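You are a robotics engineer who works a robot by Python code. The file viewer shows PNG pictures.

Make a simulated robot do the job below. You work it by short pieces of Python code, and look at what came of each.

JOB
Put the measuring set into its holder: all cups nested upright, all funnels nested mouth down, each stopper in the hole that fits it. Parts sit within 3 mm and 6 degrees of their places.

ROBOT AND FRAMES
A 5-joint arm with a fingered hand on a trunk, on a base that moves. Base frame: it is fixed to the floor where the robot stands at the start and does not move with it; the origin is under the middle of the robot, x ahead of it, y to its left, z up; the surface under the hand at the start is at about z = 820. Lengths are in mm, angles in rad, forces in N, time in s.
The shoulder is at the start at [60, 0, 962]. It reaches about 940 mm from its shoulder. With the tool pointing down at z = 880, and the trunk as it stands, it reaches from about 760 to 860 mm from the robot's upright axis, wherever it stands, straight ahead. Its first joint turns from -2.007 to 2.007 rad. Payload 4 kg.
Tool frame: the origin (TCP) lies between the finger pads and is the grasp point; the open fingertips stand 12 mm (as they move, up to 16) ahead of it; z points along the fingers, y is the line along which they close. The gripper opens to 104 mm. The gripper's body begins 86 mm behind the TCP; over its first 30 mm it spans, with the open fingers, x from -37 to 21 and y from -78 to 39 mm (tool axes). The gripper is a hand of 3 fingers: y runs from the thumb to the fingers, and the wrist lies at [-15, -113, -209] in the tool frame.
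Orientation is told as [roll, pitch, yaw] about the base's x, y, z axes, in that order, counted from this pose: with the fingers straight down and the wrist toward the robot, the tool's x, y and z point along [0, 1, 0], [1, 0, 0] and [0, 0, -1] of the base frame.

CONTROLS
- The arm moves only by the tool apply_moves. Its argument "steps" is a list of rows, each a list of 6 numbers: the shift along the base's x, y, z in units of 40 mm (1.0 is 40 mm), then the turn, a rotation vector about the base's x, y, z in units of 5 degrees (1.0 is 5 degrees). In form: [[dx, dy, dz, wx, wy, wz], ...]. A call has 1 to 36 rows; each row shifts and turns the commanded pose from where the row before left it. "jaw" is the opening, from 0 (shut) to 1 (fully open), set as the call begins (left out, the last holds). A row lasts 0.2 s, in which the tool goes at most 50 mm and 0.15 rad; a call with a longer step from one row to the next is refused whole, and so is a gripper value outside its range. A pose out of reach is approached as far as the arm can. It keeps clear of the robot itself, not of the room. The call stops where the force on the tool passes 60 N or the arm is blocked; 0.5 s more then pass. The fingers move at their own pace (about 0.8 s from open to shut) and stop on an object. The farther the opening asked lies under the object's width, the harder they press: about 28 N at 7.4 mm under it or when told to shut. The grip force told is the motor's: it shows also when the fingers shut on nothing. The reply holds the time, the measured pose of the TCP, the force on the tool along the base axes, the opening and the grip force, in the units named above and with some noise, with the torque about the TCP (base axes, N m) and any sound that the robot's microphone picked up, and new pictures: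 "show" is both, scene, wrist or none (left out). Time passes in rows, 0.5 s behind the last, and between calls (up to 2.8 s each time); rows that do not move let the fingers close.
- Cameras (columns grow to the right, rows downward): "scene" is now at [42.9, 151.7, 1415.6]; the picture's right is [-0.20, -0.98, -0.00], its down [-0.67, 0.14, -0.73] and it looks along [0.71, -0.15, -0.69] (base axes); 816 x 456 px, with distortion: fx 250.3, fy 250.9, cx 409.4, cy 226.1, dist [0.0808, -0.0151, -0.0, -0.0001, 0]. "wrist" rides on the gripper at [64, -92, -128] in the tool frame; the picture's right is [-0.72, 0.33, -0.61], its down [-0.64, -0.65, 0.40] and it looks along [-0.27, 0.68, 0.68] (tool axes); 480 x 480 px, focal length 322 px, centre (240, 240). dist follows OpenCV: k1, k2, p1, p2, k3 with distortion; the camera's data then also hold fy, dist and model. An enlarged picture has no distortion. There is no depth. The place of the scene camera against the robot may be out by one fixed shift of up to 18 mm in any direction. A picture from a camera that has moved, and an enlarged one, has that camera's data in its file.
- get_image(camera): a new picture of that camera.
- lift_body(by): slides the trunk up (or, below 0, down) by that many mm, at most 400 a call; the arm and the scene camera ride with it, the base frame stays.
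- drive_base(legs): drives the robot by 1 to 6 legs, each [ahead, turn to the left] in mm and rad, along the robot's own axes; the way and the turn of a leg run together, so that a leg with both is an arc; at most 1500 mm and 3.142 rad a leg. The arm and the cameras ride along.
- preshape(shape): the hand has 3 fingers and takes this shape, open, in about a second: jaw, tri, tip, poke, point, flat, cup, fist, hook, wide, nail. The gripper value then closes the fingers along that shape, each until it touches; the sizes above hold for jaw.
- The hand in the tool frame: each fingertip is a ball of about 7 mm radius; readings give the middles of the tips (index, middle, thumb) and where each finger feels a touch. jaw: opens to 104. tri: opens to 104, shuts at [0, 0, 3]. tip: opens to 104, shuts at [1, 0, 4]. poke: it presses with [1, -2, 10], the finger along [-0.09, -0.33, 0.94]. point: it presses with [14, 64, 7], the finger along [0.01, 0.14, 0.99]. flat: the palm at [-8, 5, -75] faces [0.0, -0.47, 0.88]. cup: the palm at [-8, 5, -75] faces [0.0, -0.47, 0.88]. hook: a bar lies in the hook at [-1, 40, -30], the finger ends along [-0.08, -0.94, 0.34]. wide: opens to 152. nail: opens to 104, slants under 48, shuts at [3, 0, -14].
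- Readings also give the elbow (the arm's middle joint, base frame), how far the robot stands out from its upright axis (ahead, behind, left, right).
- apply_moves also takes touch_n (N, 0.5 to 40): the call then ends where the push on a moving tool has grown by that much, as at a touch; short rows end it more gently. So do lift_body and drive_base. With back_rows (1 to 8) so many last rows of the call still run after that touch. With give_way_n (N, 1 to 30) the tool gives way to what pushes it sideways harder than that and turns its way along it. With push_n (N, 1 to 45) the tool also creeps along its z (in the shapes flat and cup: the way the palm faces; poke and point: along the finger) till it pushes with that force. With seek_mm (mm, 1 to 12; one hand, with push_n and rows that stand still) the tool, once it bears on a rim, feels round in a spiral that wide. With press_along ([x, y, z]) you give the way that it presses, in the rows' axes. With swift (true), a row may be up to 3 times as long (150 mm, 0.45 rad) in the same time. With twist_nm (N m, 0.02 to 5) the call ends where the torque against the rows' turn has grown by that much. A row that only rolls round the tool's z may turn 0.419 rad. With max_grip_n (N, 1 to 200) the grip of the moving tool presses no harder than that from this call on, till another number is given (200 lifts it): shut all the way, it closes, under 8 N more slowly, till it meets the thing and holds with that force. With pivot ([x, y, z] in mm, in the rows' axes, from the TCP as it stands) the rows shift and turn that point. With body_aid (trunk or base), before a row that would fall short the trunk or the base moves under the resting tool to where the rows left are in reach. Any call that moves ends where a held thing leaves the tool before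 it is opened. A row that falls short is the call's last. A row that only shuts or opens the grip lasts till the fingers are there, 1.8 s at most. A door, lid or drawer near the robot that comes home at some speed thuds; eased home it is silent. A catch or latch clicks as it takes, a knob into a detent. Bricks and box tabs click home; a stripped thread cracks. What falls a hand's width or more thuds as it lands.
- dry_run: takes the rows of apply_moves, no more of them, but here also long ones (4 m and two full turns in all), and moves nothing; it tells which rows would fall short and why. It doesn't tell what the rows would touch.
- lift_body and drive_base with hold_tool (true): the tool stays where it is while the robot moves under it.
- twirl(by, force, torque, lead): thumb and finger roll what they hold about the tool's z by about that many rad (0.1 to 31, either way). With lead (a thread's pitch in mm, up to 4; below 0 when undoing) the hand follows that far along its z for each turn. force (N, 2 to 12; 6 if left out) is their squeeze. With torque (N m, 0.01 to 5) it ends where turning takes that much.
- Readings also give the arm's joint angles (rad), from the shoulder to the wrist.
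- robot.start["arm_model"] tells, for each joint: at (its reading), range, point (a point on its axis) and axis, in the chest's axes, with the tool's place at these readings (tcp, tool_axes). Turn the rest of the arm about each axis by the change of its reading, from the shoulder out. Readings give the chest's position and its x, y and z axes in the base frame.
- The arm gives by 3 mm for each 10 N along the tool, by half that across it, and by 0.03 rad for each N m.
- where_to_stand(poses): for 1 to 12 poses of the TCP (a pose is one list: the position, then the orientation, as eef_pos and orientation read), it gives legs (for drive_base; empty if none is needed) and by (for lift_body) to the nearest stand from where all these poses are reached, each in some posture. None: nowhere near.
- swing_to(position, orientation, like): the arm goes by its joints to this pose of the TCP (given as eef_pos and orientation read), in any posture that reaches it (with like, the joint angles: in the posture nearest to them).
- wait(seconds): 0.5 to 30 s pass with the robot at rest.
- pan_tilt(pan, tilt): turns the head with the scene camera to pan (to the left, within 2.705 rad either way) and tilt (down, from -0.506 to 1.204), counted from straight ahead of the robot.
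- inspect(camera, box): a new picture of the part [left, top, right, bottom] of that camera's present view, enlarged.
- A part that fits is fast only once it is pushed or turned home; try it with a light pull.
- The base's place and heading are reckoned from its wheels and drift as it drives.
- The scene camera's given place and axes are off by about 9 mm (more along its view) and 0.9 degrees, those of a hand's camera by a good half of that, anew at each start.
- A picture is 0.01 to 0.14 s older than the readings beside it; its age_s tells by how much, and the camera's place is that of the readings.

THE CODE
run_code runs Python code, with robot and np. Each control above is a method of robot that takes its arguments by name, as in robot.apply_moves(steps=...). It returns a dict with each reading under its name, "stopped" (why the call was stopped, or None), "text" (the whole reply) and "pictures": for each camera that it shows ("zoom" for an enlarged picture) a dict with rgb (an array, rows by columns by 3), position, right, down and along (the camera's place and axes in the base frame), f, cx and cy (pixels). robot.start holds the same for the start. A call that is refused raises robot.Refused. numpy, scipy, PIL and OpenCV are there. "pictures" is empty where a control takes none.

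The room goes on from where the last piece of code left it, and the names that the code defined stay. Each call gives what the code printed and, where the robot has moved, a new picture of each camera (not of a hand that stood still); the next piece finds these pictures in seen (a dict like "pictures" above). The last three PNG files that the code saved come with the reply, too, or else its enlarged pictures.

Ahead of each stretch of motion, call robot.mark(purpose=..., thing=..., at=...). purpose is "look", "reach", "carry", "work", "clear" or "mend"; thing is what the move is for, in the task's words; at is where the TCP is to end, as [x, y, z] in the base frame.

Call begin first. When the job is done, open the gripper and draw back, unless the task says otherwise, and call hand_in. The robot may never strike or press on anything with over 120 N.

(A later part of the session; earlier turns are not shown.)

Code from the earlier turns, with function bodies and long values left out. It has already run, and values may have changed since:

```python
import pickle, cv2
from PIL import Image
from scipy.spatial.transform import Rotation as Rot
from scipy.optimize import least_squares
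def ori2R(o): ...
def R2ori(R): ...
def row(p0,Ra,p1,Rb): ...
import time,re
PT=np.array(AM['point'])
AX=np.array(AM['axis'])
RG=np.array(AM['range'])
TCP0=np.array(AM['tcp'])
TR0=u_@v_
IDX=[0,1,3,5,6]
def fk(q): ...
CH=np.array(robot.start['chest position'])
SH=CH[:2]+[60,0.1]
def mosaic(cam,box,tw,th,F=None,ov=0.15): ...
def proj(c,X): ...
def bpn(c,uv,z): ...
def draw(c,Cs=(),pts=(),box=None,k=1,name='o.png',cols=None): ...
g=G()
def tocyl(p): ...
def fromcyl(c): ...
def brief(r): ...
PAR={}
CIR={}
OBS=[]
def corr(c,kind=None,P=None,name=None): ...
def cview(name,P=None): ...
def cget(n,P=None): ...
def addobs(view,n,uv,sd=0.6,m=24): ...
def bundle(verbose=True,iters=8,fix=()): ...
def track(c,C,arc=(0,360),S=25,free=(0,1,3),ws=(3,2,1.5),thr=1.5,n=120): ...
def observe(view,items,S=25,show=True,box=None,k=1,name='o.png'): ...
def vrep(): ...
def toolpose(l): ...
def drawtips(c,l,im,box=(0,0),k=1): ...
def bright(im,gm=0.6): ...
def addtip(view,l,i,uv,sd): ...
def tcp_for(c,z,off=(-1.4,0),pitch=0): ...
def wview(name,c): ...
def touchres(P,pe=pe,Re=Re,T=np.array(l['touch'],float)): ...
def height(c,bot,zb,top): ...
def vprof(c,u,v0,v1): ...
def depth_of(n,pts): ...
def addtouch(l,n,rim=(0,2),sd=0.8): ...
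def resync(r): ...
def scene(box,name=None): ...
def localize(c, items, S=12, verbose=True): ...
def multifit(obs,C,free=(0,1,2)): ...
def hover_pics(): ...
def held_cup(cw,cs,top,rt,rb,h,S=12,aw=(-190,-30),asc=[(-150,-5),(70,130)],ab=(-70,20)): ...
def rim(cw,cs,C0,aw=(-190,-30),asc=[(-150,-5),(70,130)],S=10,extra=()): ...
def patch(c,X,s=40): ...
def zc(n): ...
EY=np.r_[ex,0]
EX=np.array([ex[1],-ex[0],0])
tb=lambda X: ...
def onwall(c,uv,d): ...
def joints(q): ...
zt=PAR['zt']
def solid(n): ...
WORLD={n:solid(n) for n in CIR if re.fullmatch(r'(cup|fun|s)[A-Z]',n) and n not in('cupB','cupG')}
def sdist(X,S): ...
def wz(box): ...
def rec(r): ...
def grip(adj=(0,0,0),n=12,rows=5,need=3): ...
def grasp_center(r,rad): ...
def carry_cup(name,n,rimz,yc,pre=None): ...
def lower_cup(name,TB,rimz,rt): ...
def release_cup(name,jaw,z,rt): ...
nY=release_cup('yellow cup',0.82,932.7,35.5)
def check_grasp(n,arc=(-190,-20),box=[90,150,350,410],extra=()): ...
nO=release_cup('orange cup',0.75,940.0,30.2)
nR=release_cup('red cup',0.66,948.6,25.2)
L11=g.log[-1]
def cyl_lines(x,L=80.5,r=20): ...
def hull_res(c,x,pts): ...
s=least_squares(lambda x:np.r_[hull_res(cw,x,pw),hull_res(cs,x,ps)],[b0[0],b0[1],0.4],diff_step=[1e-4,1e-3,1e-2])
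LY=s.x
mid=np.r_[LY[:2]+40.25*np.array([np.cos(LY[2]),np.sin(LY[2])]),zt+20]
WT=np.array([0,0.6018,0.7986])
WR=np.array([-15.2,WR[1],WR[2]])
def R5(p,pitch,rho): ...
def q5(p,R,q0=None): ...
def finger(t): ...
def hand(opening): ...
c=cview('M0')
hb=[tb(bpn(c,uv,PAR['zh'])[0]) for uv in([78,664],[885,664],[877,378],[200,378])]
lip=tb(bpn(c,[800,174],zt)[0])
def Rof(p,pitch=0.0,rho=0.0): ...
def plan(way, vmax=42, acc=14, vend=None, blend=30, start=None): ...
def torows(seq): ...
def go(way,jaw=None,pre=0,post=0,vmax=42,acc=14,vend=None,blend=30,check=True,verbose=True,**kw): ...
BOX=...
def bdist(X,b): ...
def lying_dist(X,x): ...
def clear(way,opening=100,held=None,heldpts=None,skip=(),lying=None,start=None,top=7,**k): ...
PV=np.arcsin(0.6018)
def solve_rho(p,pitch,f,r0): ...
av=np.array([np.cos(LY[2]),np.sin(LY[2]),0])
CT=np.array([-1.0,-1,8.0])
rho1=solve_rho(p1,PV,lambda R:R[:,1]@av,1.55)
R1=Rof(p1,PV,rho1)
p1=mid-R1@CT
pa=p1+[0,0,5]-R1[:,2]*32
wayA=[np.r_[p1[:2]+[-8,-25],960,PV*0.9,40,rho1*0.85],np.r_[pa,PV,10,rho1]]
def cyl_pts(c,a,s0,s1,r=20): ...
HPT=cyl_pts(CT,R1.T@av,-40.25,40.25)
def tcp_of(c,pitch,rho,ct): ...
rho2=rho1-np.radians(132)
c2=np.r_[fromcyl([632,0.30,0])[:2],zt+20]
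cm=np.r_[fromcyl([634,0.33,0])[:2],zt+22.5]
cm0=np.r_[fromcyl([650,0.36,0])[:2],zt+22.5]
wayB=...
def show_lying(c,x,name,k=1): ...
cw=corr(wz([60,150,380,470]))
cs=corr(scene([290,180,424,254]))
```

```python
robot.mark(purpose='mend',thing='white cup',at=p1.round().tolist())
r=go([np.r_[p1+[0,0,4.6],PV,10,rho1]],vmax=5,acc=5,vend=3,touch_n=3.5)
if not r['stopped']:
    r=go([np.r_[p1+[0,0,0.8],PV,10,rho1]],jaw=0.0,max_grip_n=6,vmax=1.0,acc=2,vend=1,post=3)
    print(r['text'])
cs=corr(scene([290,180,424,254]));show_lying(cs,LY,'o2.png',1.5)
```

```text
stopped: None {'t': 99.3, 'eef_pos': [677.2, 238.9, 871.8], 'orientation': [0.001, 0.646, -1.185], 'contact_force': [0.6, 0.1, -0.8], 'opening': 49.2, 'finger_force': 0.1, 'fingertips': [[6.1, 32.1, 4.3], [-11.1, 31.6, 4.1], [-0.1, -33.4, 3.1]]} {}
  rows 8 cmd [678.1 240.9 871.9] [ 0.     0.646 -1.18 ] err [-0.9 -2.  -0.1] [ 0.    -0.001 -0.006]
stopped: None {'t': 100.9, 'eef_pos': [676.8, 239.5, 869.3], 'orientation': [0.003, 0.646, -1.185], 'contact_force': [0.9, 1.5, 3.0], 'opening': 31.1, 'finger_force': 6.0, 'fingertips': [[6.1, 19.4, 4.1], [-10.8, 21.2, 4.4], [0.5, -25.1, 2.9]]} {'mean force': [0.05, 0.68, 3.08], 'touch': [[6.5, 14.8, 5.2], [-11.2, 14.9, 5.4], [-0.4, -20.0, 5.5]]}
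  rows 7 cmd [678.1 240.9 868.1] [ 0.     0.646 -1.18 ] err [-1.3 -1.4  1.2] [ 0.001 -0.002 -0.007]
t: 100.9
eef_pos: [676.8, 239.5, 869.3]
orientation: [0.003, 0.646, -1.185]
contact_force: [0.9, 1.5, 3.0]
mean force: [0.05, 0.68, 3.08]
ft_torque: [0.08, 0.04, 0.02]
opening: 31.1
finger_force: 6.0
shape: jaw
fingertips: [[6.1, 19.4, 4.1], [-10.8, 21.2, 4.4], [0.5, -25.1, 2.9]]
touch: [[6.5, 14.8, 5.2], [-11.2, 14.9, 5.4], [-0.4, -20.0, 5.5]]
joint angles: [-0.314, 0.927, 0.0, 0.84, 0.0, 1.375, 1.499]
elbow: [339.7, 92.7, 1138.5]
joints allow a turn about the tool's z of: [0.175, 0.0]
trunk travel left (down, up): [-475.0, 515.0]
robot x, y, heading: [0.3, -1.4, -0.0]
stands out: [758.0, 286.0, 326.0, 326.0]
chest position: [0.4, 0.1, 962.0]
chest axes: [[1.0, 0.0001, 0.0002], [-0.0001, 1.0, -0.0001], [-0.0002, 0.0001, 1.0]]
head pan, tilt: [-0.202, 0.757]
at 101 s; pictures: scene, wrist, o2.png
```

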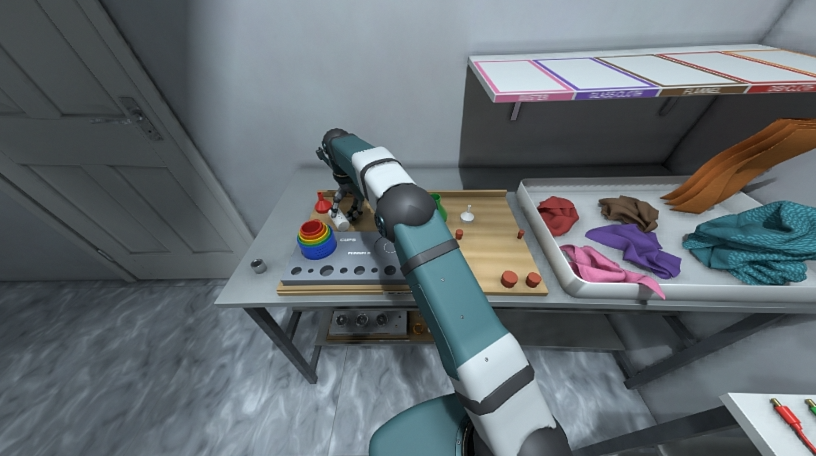

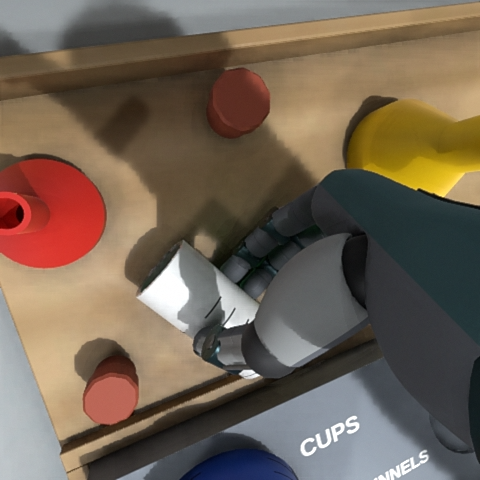

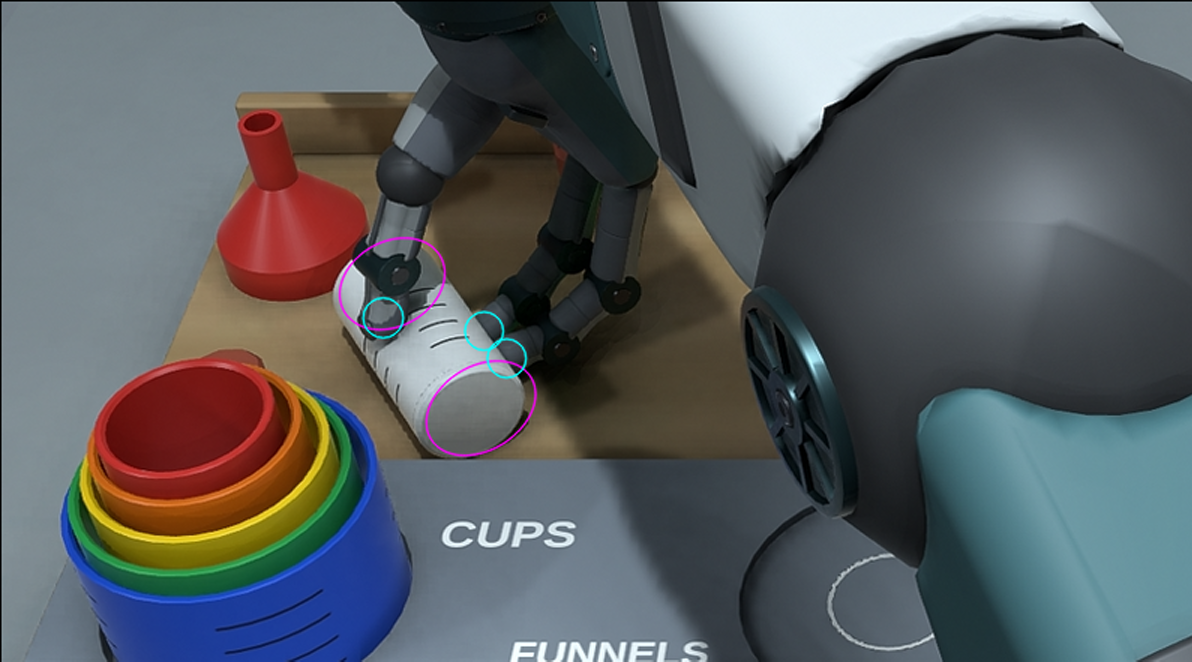

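```python
Rn=Rof(g.p,PV,rho1);hdir=np.r_[Rn[:2,1],0];hdir/=np.linalg.norm(hdir)
robot.mark(purpose='mend',thing='white cup',at=(g.p-3*hdir+[0,0,-4]).round().tolist())
r=go([np.r_[g.p-3.0*hdir+[0,0,-2.2],PV,10,rho1]],jaw=0.37,pre=1,check=False)
r=go([np.r_[g.p+[0,0,-1.3],PV,10,rho1]],jaw=0.0,max_grip_n=5,pre=1,post=3,check=False)
cs=corr(scene([290,180,424,254]));show_lying(cs,LY,'o2.png',1.5)
```

```text
stopped: None {'t': 102.4, 'eef_pos': [676.6, 242.0, 866.0], 'orientation': [0.0, 0.645, -1.176], 'contact_force': [-0.8, 0.1, 0.1], 'opening': 39.0, 'finger_force': 0.1, 'fingertips': [[5.1, 23.6, 4.3], [-11.8, 24.3, 3.3], [-0.2, -28.4, 2.0]]} {'touch': [None, None, [-0.1, -22.8, 4.9]]}
  rows 2 cmd [677.  243.7 865.9] [ 0.     0.646 -1.175] err [-0.4 -1.7  0.1] [-0.001 -0.    -0.001]
stopped: None {'t': 103.8, 'eef_pos': [676.6, 241.9, 865.9], 'orientation': [0.002, 0.645, -1.176], 'contact_force': [-0.5, -0.2, 2.8], 'opening': 30.8, 'finger_force': 4.7, 'fingertips': [[5.2, 18.4, 3.8], [-10.9, 19.0, 3.7], [-0.8, -29.5, 3.5]]} {'mean force': [-0.24, 0.73, 2.84], 'touch': [[6.4, 13.7, 6.5], [-10.5, 13.3, 6.3], [0.2, -24.1, 5.5]]}
  rows 5 cmd [677.  243.7 864.6] [ 0.     0.646 -1.175] err [-0.4 -1.8  1.3] [-0.    -0.002 -0.002]
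at 104 s; pictures: scene, wrist, o2.png
```

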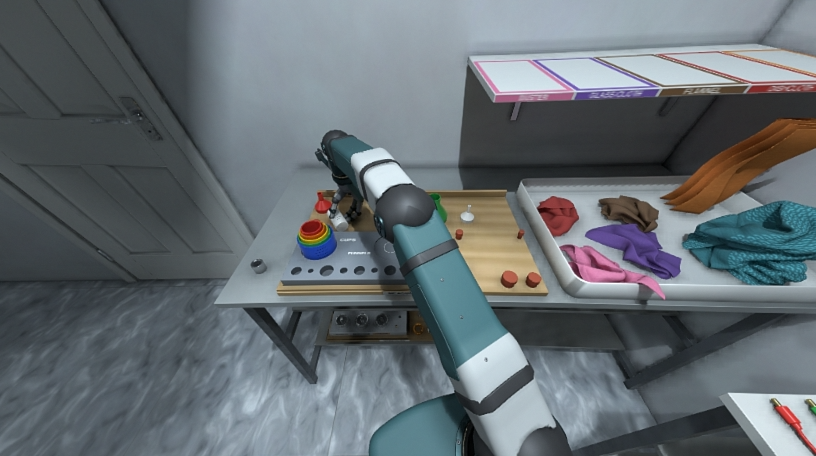

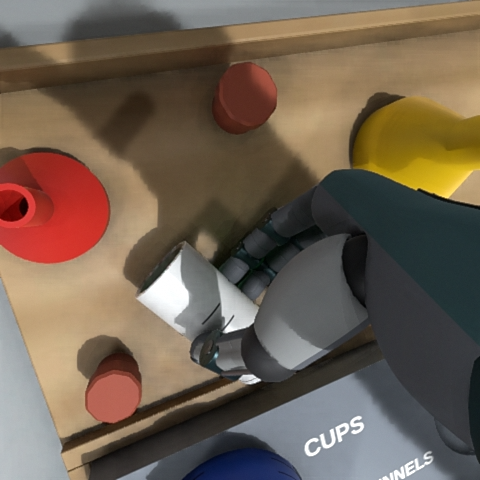

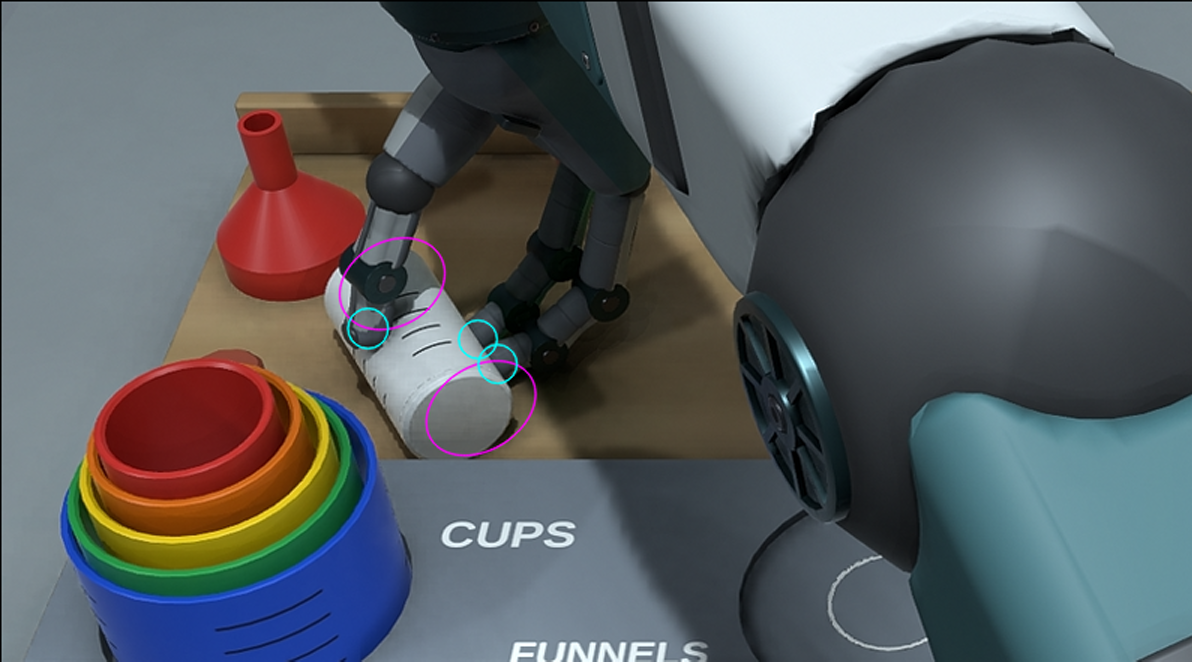

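```python
CT=np.array([-1.0,-5.3,10.7]);pe,Re=np.array(g.last['eef_pos']),ori2R(g.last['orientation']);print('axis now',pe+Re@CT)
HPT=cyl_pts(CT,R1.T@av,-40.25,40.25)
zc0=(g.p+g.R@CT)[2]+1.0
c2=np.r_[fromcyl([632,0.30,0])[:2],zc0];cm=np.r_[fromcyl([634,0.335,0])[:2],zc0];cm0=np.r_[fromcyl([655,0.37,0])[:2],zc0]
wayB=[np.r_[tcp_of(cm0,PV,rho1-0.45,CT),PV,40,rho1-0.45],np.r_[tcp_of(cm,PV,0.3,CT),PV,60,0.3],np.r_[tcp_of(c2,PV,rho2,CT),PV,10,rho2]]
clear(wayB,34,heldpts=HPT,vmax=32,acc=10,top=10)
robot.mark(purpose='mend',thing='white cup',at=wayB[-1][:3].round().tolist())
r=go(wayB,vmax=32,acc=10,vend=5,post=1)
pe,Re=np.array(r['eef_pos']),ori2R(r['orientation']);a2=Re@(R1.T@av);cc=pe+Re@CT
LY2=np.r_[cc[:2]-40.25*a2[:2],np.arctan2(a2[1],a2[0])];print(LY2)
cw=corr(wz([60,150,380,470]));show_lying(cw,LY2,'o.png',1.7)
cs=corr(scene([290,180,424,254]));show_lying(cs,LY2,'o2.png',1.5)
```

```text
axis now [671.59307498 251.37212077 860.53440312]
clearance {'held/tray': -2.3, 'tip/tray': -1.4, 'held/strip': 6.6, 'held/holder': 18.6, 'finger/sB': 24.4, 'held/sA': 27.7, 'held/funY': 31.5, 'tip/sA': 33.9, 'held/funR': 34.1, 'tip/strip': 37.3} rows 28 joint margin [1.62 1.25 0.41 0.45 1.5 ]
stopped: None {'t': 109.7, 'eef_pos': [665.9, 196.2, 867.1], 'orientation': [-0.002, 0.645, 1.138], 'contact_force': [-0.3, -1.0, 4.4], 'opening': 30.4, 'finger_force': 5.1, 'fingertips': [[5.2, 18.4, 3.8], [-11.1, 18.1, 4.3], [1.5, -28.9, 3.0]]} {'touch': [[6.5, 14.3, 6.1], [-10.7, 13.2, 6.3], [-0.2, -24.3, 5.1]]}
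  rows 29 cmd [666.5 196.4 865.6] [-0.     0.646  1.144] err [-0.6 -0.2  1.5] [ 0.    -0.002 -0.004]
[698.91282176 169.25174957   2.71001988]
at 110 s; pictures: scene, wrist, o.png, o2.png
```

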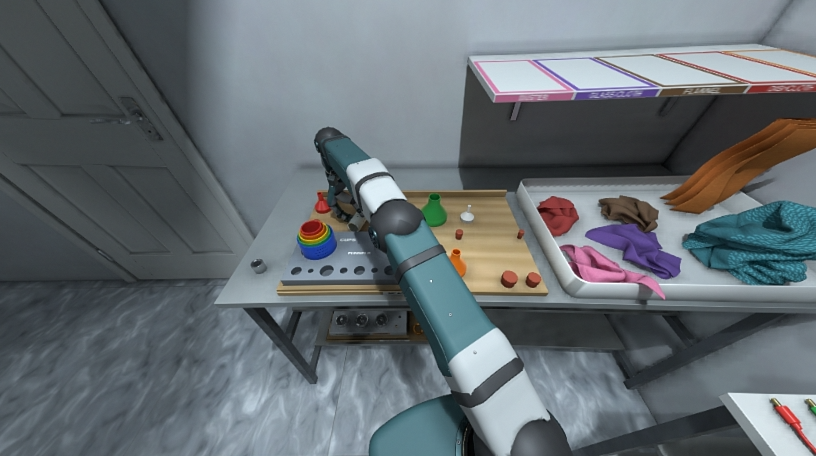

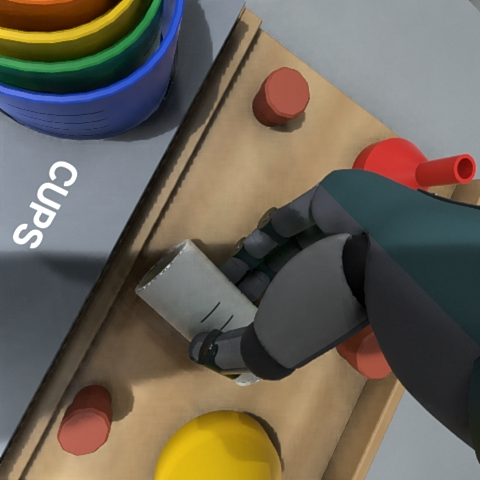

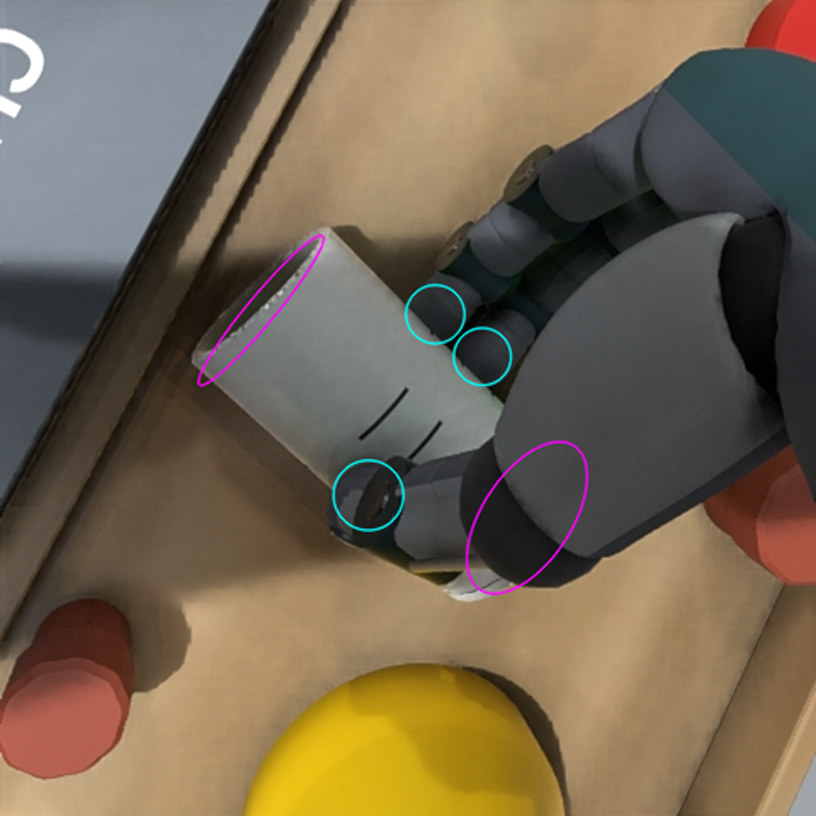

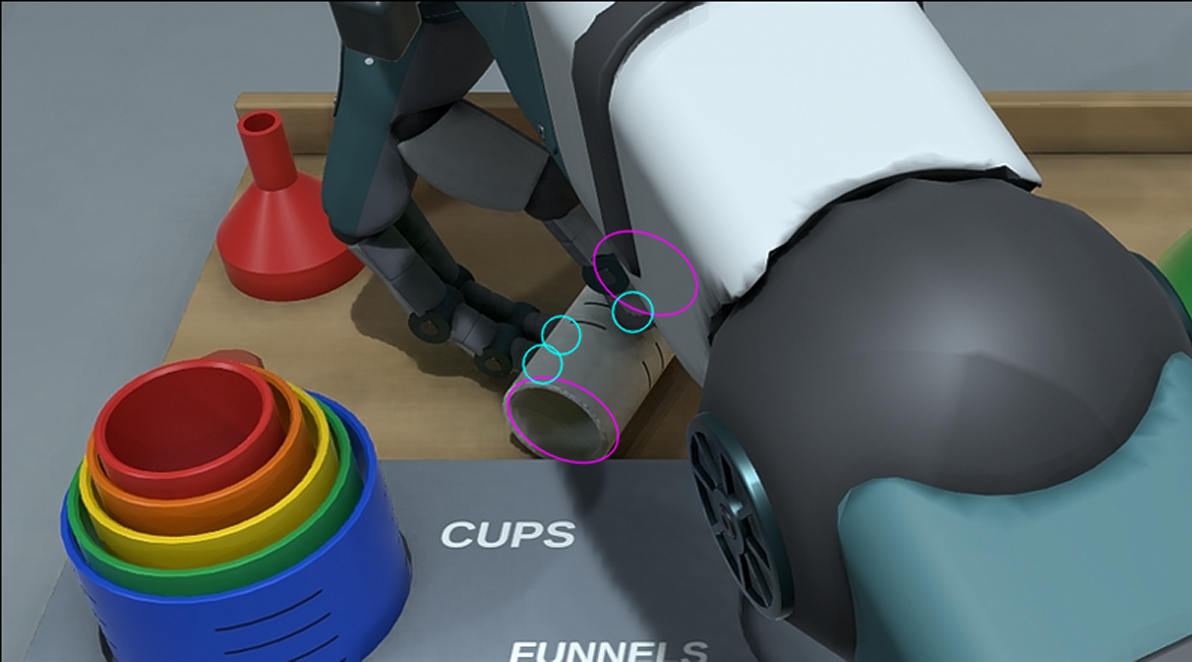

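```python
pw=np.array([(327,227),(192,360),(260,425),(310,470),(385,282),(480,385),(462,601)])/1.7
ps=np.array([(503,405),(548,330),(660,385),(612,448),(585,292)])/1.5
s=least_squares(lambda x:np.r_[hull_res(cw,x,pw),hull_res(cs,x,ps)*0.7],LY2,diff_step=[1e-4,1e-3,1e-3]);LY2=s.x;print(LY2,s.fun.round(1))
def grasp2(LY2,phi,s_=60,ct=(-1.8,-2.0,1.0)):
    a=np.array([np.cos(LY2[2]),np.sin(LY2[2]),0]);c=np.r_[LY2[:2],zt+20]+s_*a;ct=np.array(ct)
    def f(x):
        p=tcp_of(c,x[0],x[1],ct);R=Rof(p,*x);return [R[:,1]@a,R[:,2]@a+np.cos(phi)]
    x=least_squares(f,[-0.3,-1.0]).x;p=tcp_of(c,x[0],x[1],ct);R=Rof(p,*x)
    print('p',p.round(1),'pitch,rho',x.round(3),'gamma',np.degrees(-np.arcsin(R[2,1])).round(1),'axis in tool',(R.T@a).round(3),'tips',((hand(60)[0][[0,6,12]]@R.T+p)[:,2]-zt).round(1))
    return p,x[0],x[1],R,a
for phi in(40,45,50,55):
    p2,pi2,ro2,R2,a2=grasp2(LY2,np.radians(phi))
    clear([np.r_[p2,pi2,10,ro2]],60,lying=LY2,start=(p2-35*R2[:,2],pi2,ro2))
```

```text
Traceback (most recent call last):
  File "code72", line 3, in <module>
    s=least_squares(lambda x:np.r_[hull_res(cw,x,pw),hull_res(cs,x,ps)*0.7],LY2,diff_step=[1e-4,1e-3,1e-3]);LY2=s.x;print(LY2,s.fun.round(1))
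  File "code72", line 3, in <lambda>
    s=least_squares(lambda x:np.r_[hull_res(cw,x,pw),hull_res(cs,x,ps)*0.7],LY2,diff_step=[1e-4,1e-3,1e-3]);LY2=s.x;print(LY2,s.fun.round(1))
                                                     ~~~~~~~~~~~~~~~~~^~~~
TypeError: can't multiply sequence by non-int of type 'float'
at 110 s; pictures: none, as the robot has not moved
```

```python
s=least_squares(lambda x:np.r_[hull_res(cw,x,pw),hull_res(cs,x,ps)],LY2,diff_step=[1e-4,1e-3,1e-3]);LY2=s.x;print(LY2,s.fun.round(1))
def grasp2(LY2,phi,s_=60,ct=(-1.8,-2.0,1.0)):
    a=np.array([np.cos(LY2[2]),np.sin(LY2[2]),0]);c=np.r_[LY2[:2],zt+20]+s_*a;ct=np.array(ct)
    def f(x):
        p=tcp_of(c,x[0],x[1],ct);R=Rof(p,*x);return [R[:,1]@a,R[:,2]@a+np.cos(phi)]
    x=least_squares(f,[-0.3,-1.0]).x;p=tcp_of(c,x[0],x[1],ct);R=Rof(p,*x)
    print('p',p.round(1),'pitch,rho',x.round(3),'gamma',np.degrees(-np.arcsin(R[2,1])).round(1),'axis in tool',(R.T@a).round(3),'tips',((hand(60)[0][[0,6,12]]@R.T+p)[:,2]-zt).round(1))
    return p,x[0],x[1],R,a
for phi in(40,45,50,55):
    p2,pi2,ro2,R2,a2=grasp2(LY2,np.radians(phi))
    clear([np.r_[p2,pi2,10,ro2]],60,lying=LY2,start=(p2-35*R2[:,2],pi2,ro2))
```

```text
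[694.35199639 164.91857295   2.60995783] [-0.5  1.   0.8  1.  -1.8  0.5  1.9  0.7 -1.2 -4.8 -2.1  3.3]
p [642.1 198.1 861.6] pitch,rho [-0.667 -0.828] gamma -21.6 axis in tool [ 0.643  0.    -0.766] tips [27.  39.1  4.6]
clearance {'cam/holder': -35.2, 'cam/strip': -15.1, 'cam/tray': -6.1, 'finger/nest': 5.7, 'tip/lying': 7.9, 'thumb/sC': 30.4, 'finger/sA': 59.2} rows 4 joint margin [1.57 0.69 0.34 1.21 2.17]
p [642.  198.1 861.4] pitch,rho [-0.465 -0.888] gamma -10.6 axis in tool [ 0.707  0.    -0.707] tips [19.7 31.5 10.9]
clearance {'cam/holder': -0.6, 'tip/tray': 3.9, 'finger/nest': 6.0, 'thumb/strip': 6.8, 'tip/lying': 7.9, 'thumb/sC': 29.5, 'finger/sA': 54.6} rows 4 joint margin [1.57 0.64 0.44 1.55 2.11]
p [641.9 198.1 861.3] pitch,rho [-0.308 -0.906] gamma -3.1 axis in tool [ 0.766 -0.    -0.643] tips [14.8 25.7 15.4]
clearance {'tip/lying': 8.0, 'tip/tray': 8.0, 'thumb/holder': 8.6, 'finger/nest': 9.4, 'thumb/strip': 13.2, 'thumb/sC': 29.7, 'finger/sA': 50.9} rows 4 joint margin [1.57 0.64 0.56 1.81 2.1 ]
p [641.9 198.1 861.2] pitch,rho [-0.169 -0.906] gamma 3.1 axis in tool [ 0.819  0.    -0.574] tips [11.  20.7 19.2]
clearance {'tip/tray': 4.2, 'tip/lying': 8.0, 'thumb/holder': 13.9, 'body/nest': 14.5, 'tip/strip': 16.3, 'thumb/sC': 30.9, 'finger/sA': 48.2} rows 4 joint margin [1.57 0.67 0.68 1.92 2.1 ]
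at 110 s; pictures: none, as the robot has not moved
```

```python
robot.mark(purpose='mend',thing='white cup',at=(g.p+[0,0,5]).round().tolist())
r=go([np.r_[g.p+[0,0,5.5],PV,10,g.rho]],jaw=0.48,vmax=3,acc=3,check=False)
LY2b=LY2.copy()
p2,pi2,ro2,R2,a2=grasp2(LY2b,np.radians(51))
pb=p2+[0,0,22]-8*R2[:,2]
wayC=[np.r_[g.p-26*g.R[:,2]+[0,0,6],PV*0.93,12,g.rho],np.r_[p2+[6,-4,36],0.1,40,ro2],np.r_[pb,pi2,10,ro2]]
m=clear(wayC,52,lying=LY2b,vmax=36,acc=10)
```

```text
stopped: None {'t': 110.8, 'eef_pos': [665.9, 196.3, 871.0], 'orientation': [-0.002, 0.645, 1.138], 'contact_force': [-0.2, 0.1, 0.3], 'opening': 49.4, 'finger_force': 0.1, 'fingertips': [[6.6, 32.3, 4.0], [-11.4, 31.2, 4.0], [1.2, -34.2, 3.5]]} {}
  rows 3 cmd [666.5 196.4 871.1] [-0.     0.646  1.144] err [-0.6 -0.1 -0.1] [ 0.    -0.002 -0.004]
p [641.9 198.1 861.3] pitch,rho [-0.279 -0.907] gamma -1.8 axis in tool [ 0.777 -0.    -0.629] tips [14.  24.7 16.2]
clearance {'tip/tray': -0.3, 'tip/lying': 3.9, 'body/nest': 23.5, 'thumb/holder': 26.3, 'tip/strip': 32.9, 'tip/sC': 40.5, 'finger/sA': 44.4} rows 13 joint margin [1.59 0.67 0.5  0.49 2.1 ]
at 111 s; pictures: scene, wrist
```

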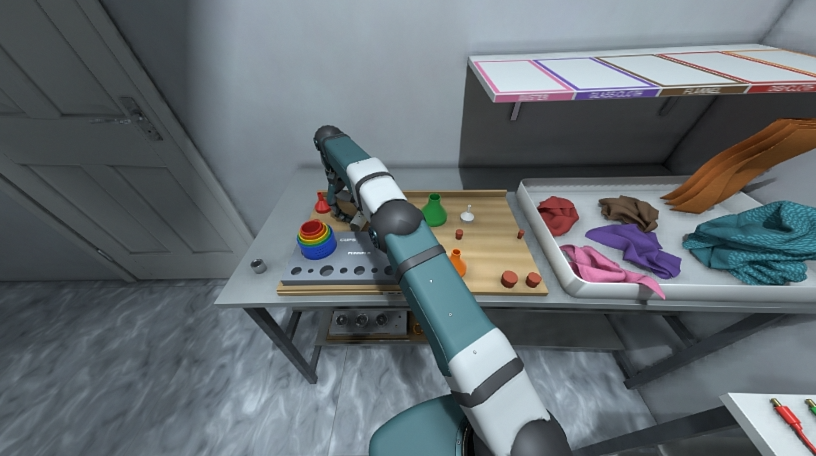

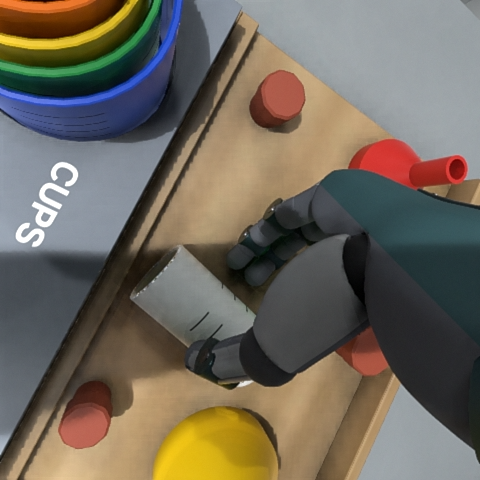

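```python
robot.mark(purpose='mend',thing='white cup',at=pb.round().tolist())
r=go(wayC,vmax=36,acc=10,vend=4)
W12=mosaic('wrist',[60,130,360,430],170,170,F=900);cw=corr(W12);show_lying(cw,LY2b,'o.png',1)
cs=corr(scene([290,180,424,254]));show_lying(cs,LY2b,'o2.png',1.5)
```

```text
stopped: None {'t': 113.8, 'eef_pos': [638.0, 200.7, 889.0], 'orientation': [-0.679, -0.03, 1.041], 'contact_force': [0.1, -0.3, -0.2], 'opening': 49.9, 'finger_force': 0.1, 'fingertips': [[6.6, 32.3, 4.0], [-11.4, 32.6, 3.6], [0.6, -32.9, 2.8]]} {}
  rows 13 cmd [637.5 200.5 889.5] [-0.681 -0.031  1.045] err [ 0.5  0.2 -0.5] [ 0.     0.002 -0.004]
at 114 s; pictures: scene, wrist, o.png, o2.png
```

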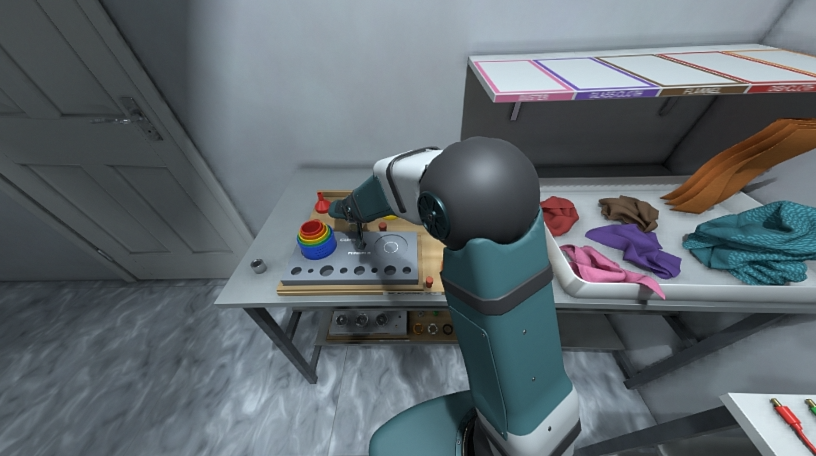

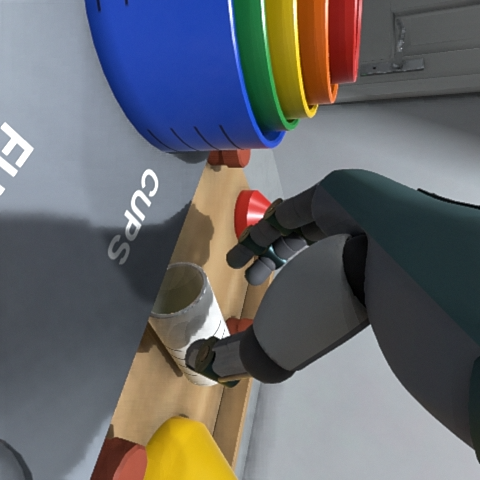

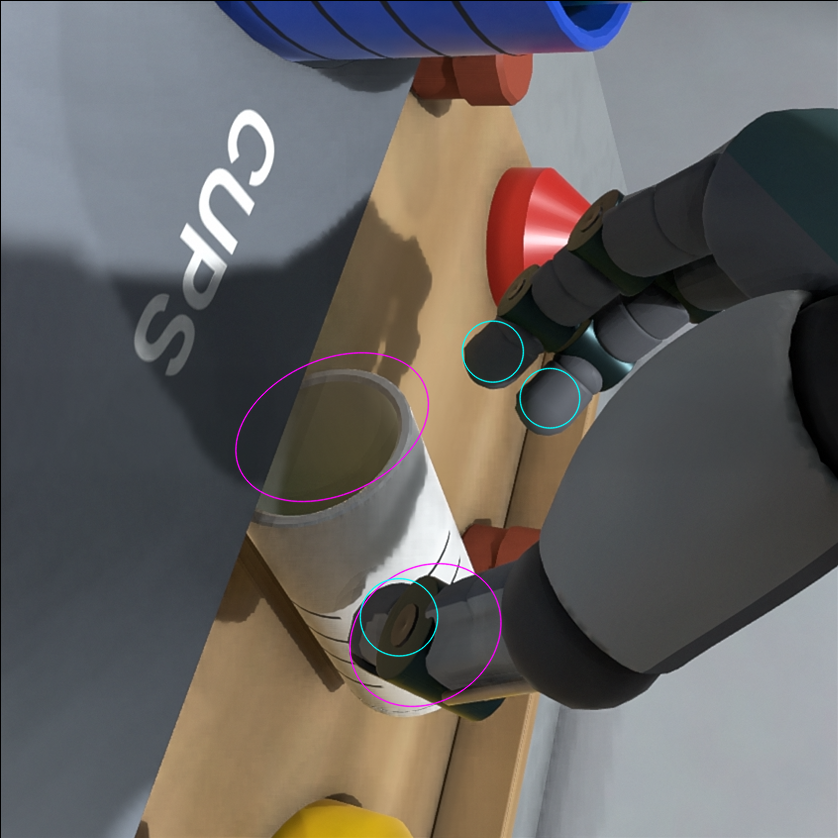

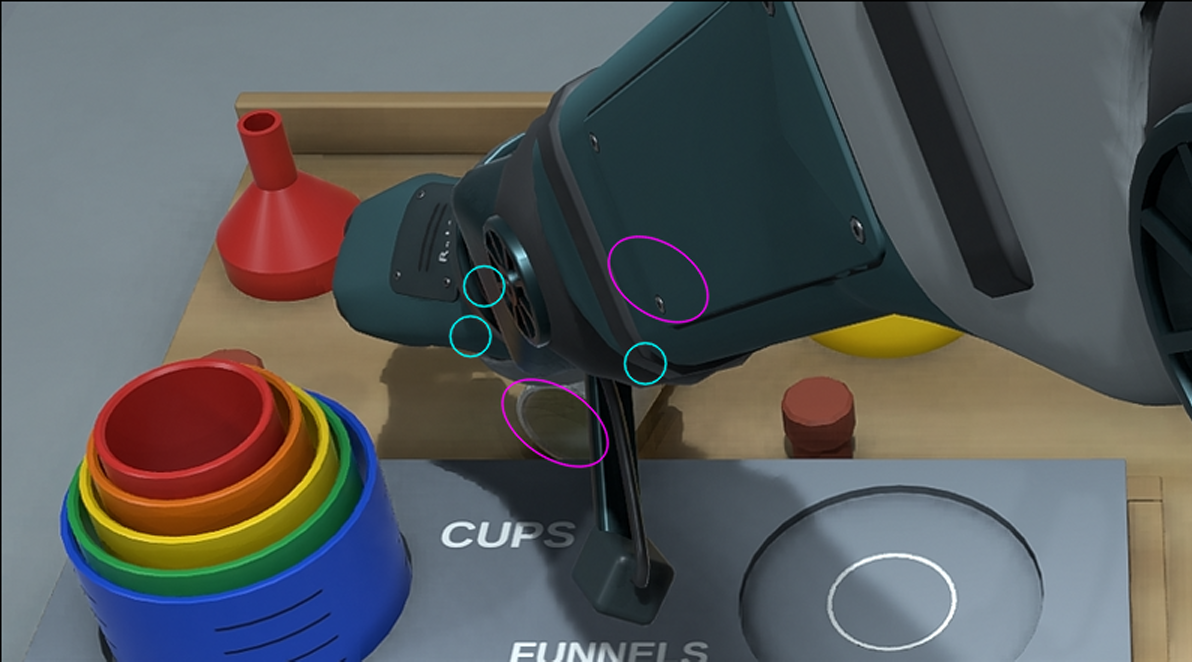

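```python
def ring_res(c,X,pts):
    h=proj(c,X).astype(np.float32).reshape(-1,1,2);return [cv2.pointPolygonTest(h,(float(p[0]),float(p[1])),True) for p in pts]
pm=[(310,376),(350,369),(385,379),(408,405),(398,464),(340,509),(280,526),(255,522)]
psil=[(440,488),(470,563),(290,598),(330,665),(370,707),(400,716),(435,711)]
pms=np.array([(517,408),(530,441),(528,388)])/1.5
def f(x):
    c=dict(cw);c['position']=cw['position']+[0,0,x[3]]
    return np.r_[ring_res(c,cyl_lines(x)[1],pm),hull_res(c,x,psil),np.array(ring_res(cs,cyl_lines(x)[1],pms))*1.5,x[3]/0.7]
s=least_squares(f,np.r_[LY2,0.1],diff_step=[1e-4,1e-3,1e-3,1e-1],loss='soft_l1');LY3=s.x[:3];print(s.x,s.fun.round(1))
show_lying(cw,LY3,'o.png',1)
p2,pi2,ro2,R2,a2=grasp2(LY3,np.radians(50),s_=60,ct=(-2.0,-2.5,1.5))
wayD=[np.r_[p2+[0,0,12]-4*R2[:,2],pi2,6,ro2],np.r_[p2,pi2,10,ro2]]
clear(wayD,60,lying=LY3,vmax=8,acc=5)
```

```text
[692.93148951 162.48255471   2.64403604   1.46911566] [ 3.5  1.3  1.2  0.  -0.6  3.6  0.6  0.6  0.5 -0.1  0.9 -2.8  1.5  1.1 -0.5  1.7 -1.1  1.3  2.1]
p [639.2 194.5 861.4] pitch,rho [-0.253 -0.964] gamma 1.1 axis in tool [ 0.766  0.    -0.643] tips [12.2 23.1 18.2]
clearance {'tip/tray': 5.4, 'tip/lying': 7.5, 'body/nest': 9.5, 'thumb/holder': 12.2, 'tip/strip': 15.6, 'thumb/sC': 26.0, 'finger/sA': 53.3} rows 7 joint margin [1.59 0.67 0.62 1.89 2.04]
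at 114 s; pictures: o.png
```

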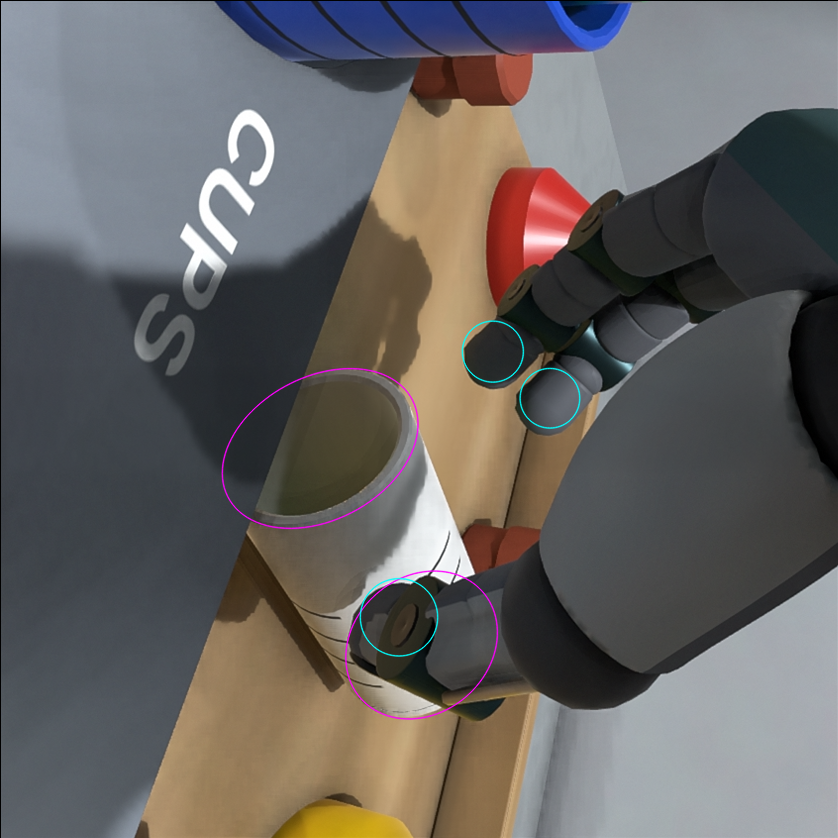

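```python
robot.mark(purpose='mend',thing='white cup',at=p2.round().tolist())
r=go(wayD,jaw=0.57,vmax=5,acc=5,vend=3,touch_n=3.5)
if not r['stopped']:
    r=grip(n=6,rows=5)
    def held_axis(r,rad=19.2):
        return np.array([t for t in r['touch'] if t is not None])
W13=mosaic('wrist',[90,170,330,410],130,130,F=900);show_lying(corr(W13),LY3,'o.png',1.2)
```

```text
stopped: None {'t': 115.9, 'eef_pos': [638.3, 193.6, 860.9], 'orientation': [-0.694, 0.017, 1.069], 'contact_force': [1.0, -0.1, 0.5], 'opening': 58.9, 'finger_force': 0.1, 'fingertips': [[5.7, 37.1, 3.6], [-11.6, 36.3, 3.6], [0.6, -37.7, 3.2]]} {}
  rows 9 cmd [639.2 194.5 861.4] [-0.698  0.018  1.073] err [-0.9 -0.9 -0.5] [ 0.003  0.003 -0.004]
stopped: None {'t': 118.1, 'eef_pos': [638.3, 193.7, 861.1], 'orientation': [-0.697, 0.018, 1.069], 'contact_force': [-0.5, 0.6, 0.4], 'opening': 34.3, 'finger_force': 5.9, 'fingertips': [[5.4, 23.7, 4.2], [-11.3, 23.4, 3.7], [-0.2, -27.0, 2.8]]} {'mean force': [0.02, 0.13, -0.08], 'touch': [[5.1, 17.8, 2.0], [-10.4, 18.0, 4.9], [-0.1, -21.6, 3.0]]}
  rows 6 cmd [639.2 194.5 861.4] [-0.698  0.018  1.073] err [-0.9 -0.8 -0.3] [ 0.001  0.001 -0.004]
at 118 s; pictures: scene, wrist, o.png
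```

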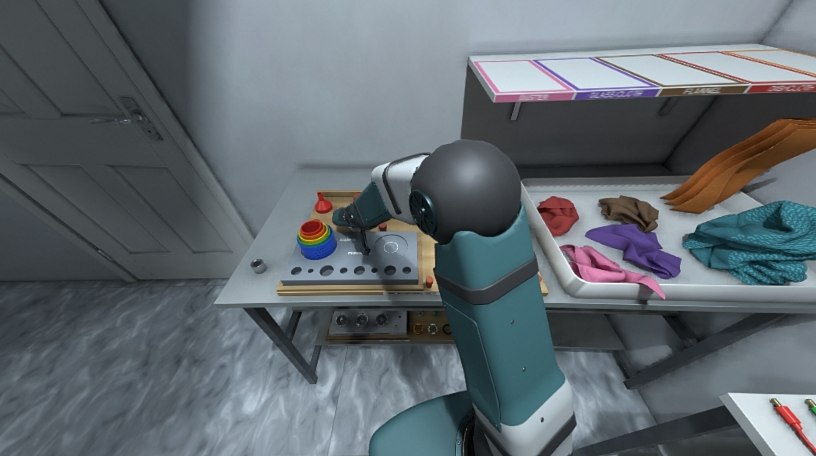

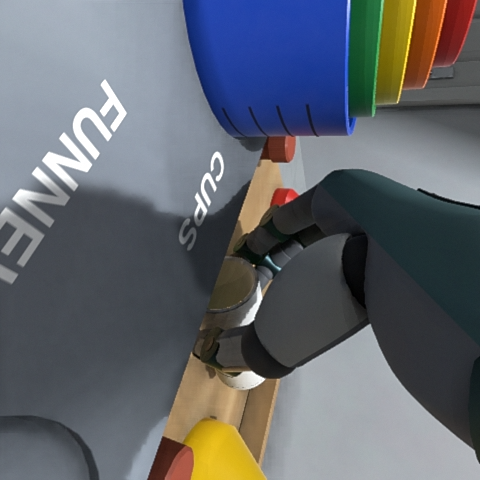

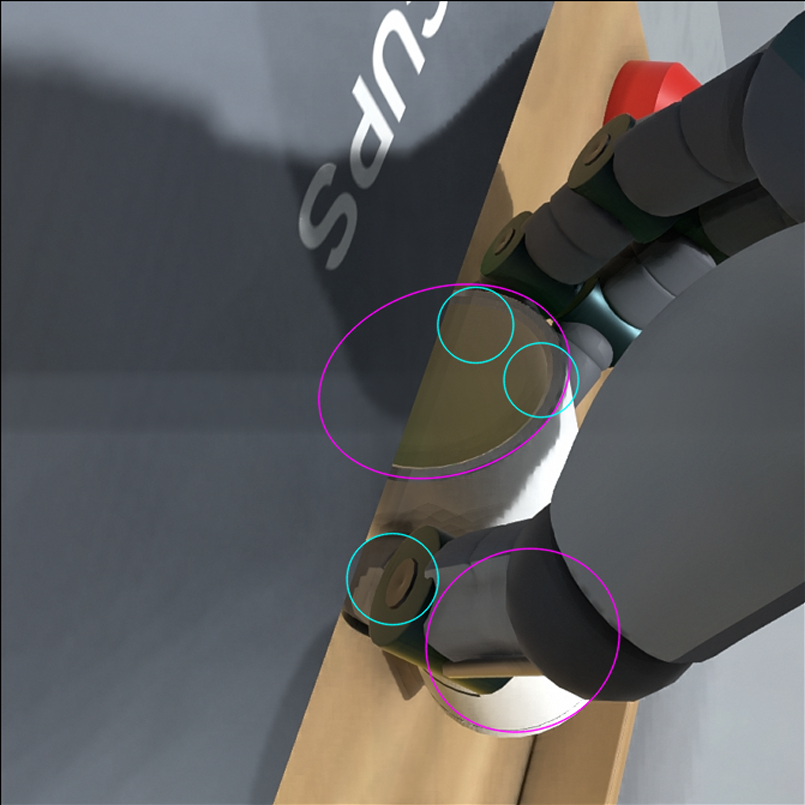

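```python
AT_=R2.T@a2;CT2=np.array([-2.0,-1.8,1.5]);HPT=cyl_pts(CT2,AT_,-60,20.5)
def upright(c,a_t,ct,x0=(-0.3,1.0)):
    def f(x): p=tcp_of(c,x[0],x[1],ct);return (Rof(p,*x)@a_t)[:2]
    x=least_squares(f,x0).x;return tcp_of(c,x[0],x[1],ct),x[0],x[1]
SPOT=np.array([668.,205.])
p3,pi3,ro3=upright(np.r_[SPOT,zt+60+9],AT_,CT2);print(p3,pi3,ro3,Rof(p3,pi3,ro3)@AT_)
wayE=[np.r_[g.p+[4,0,24],g.pitch,14,g.rho],np.r_[658,200,zt+62,0.0,60,0.0],np.r_[p3+[0,0,6],pi3*0.8,30,ro3*0.85],np.r_[p3,pi3,10,ro3]]
m=clear(wayE,35,heldpts=HPT,vmax=34,acc=9,top=9)
```

```text
[669.62231315 204.20833428 913.04948212] -0.3859319800625832 1.1032067056256771 [-0.          0.00000001  1.        ]
clearance {'held/tray': 0.0, 'tip/tray': 5.6, 'held/strip': 6.8, 'body/nest': 9.5, 'thumb/holder': 12.5, 'thumb/strip': 16.8, 'held/holder': 19.7, 'held/funY': 27.4, 'thumb/sC': 34.5} rows 26 joint margin [1.6  0.7  0.6  1.61 1.9 ]
at 118 s; pictures: none, as the robot has not moved
```

```python
robot.mark(purpose='mend',thing='white cup',at=p3.round().tolist())
r=go(wayE,vmax=34,acc=9,vend=4,post=1)
W14=mosaic('wrist',[90,170,330,440],140,140,F=900);cw=corr(W14);cs=corr(scene([290,180,424,254]))
pe,Re=np.array(r['eef_pos']),ori2R(r['orientation']);c0=pe+Re@CT2;ax=Re@AT_
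HC=[np.r_[c0+20.5*ax,20],np.r_[c0-60*ax,19.7]];print(HC)
draw(cw,HC,name='o.png');draw(cs,HC,name='o2.png',k=1.5);
```

```text
stopped: None {'t': 123.7, 'eef_pos': [669.5, 202.9, 911.8], 'orientation': [0.871, 0.0, -0.534], 'contact_force': [-0.4, -0.9, -0.9], 'opening': 33.2, 'finger_force': 6.2, 'fingertips': [[5.4, 23.7, 4.2], [-11.3, 23.4, 3.7], [-0.2, -27.0, 2.8]]} {'touch': [[5.7, 18.5, 3.3], [-8.7, 17.4, 5.1], [-0.1, -21.9, 3.2]]}
  rows 27 cmd [669.6 204.2 913. ] [ 0.873 -0.    -0.53 ] err [-0.1 -1.3 -1.2] [-0.001  0.001 -0.004]
[array([667.8963733 , 203.72445858, 929.80393199,  20.        ]), array([667.82816873, 203.60911232, 849.30404352,  19.7       ])]
at 124 s; pictures: scene, wrist, o.png, o2.png
```

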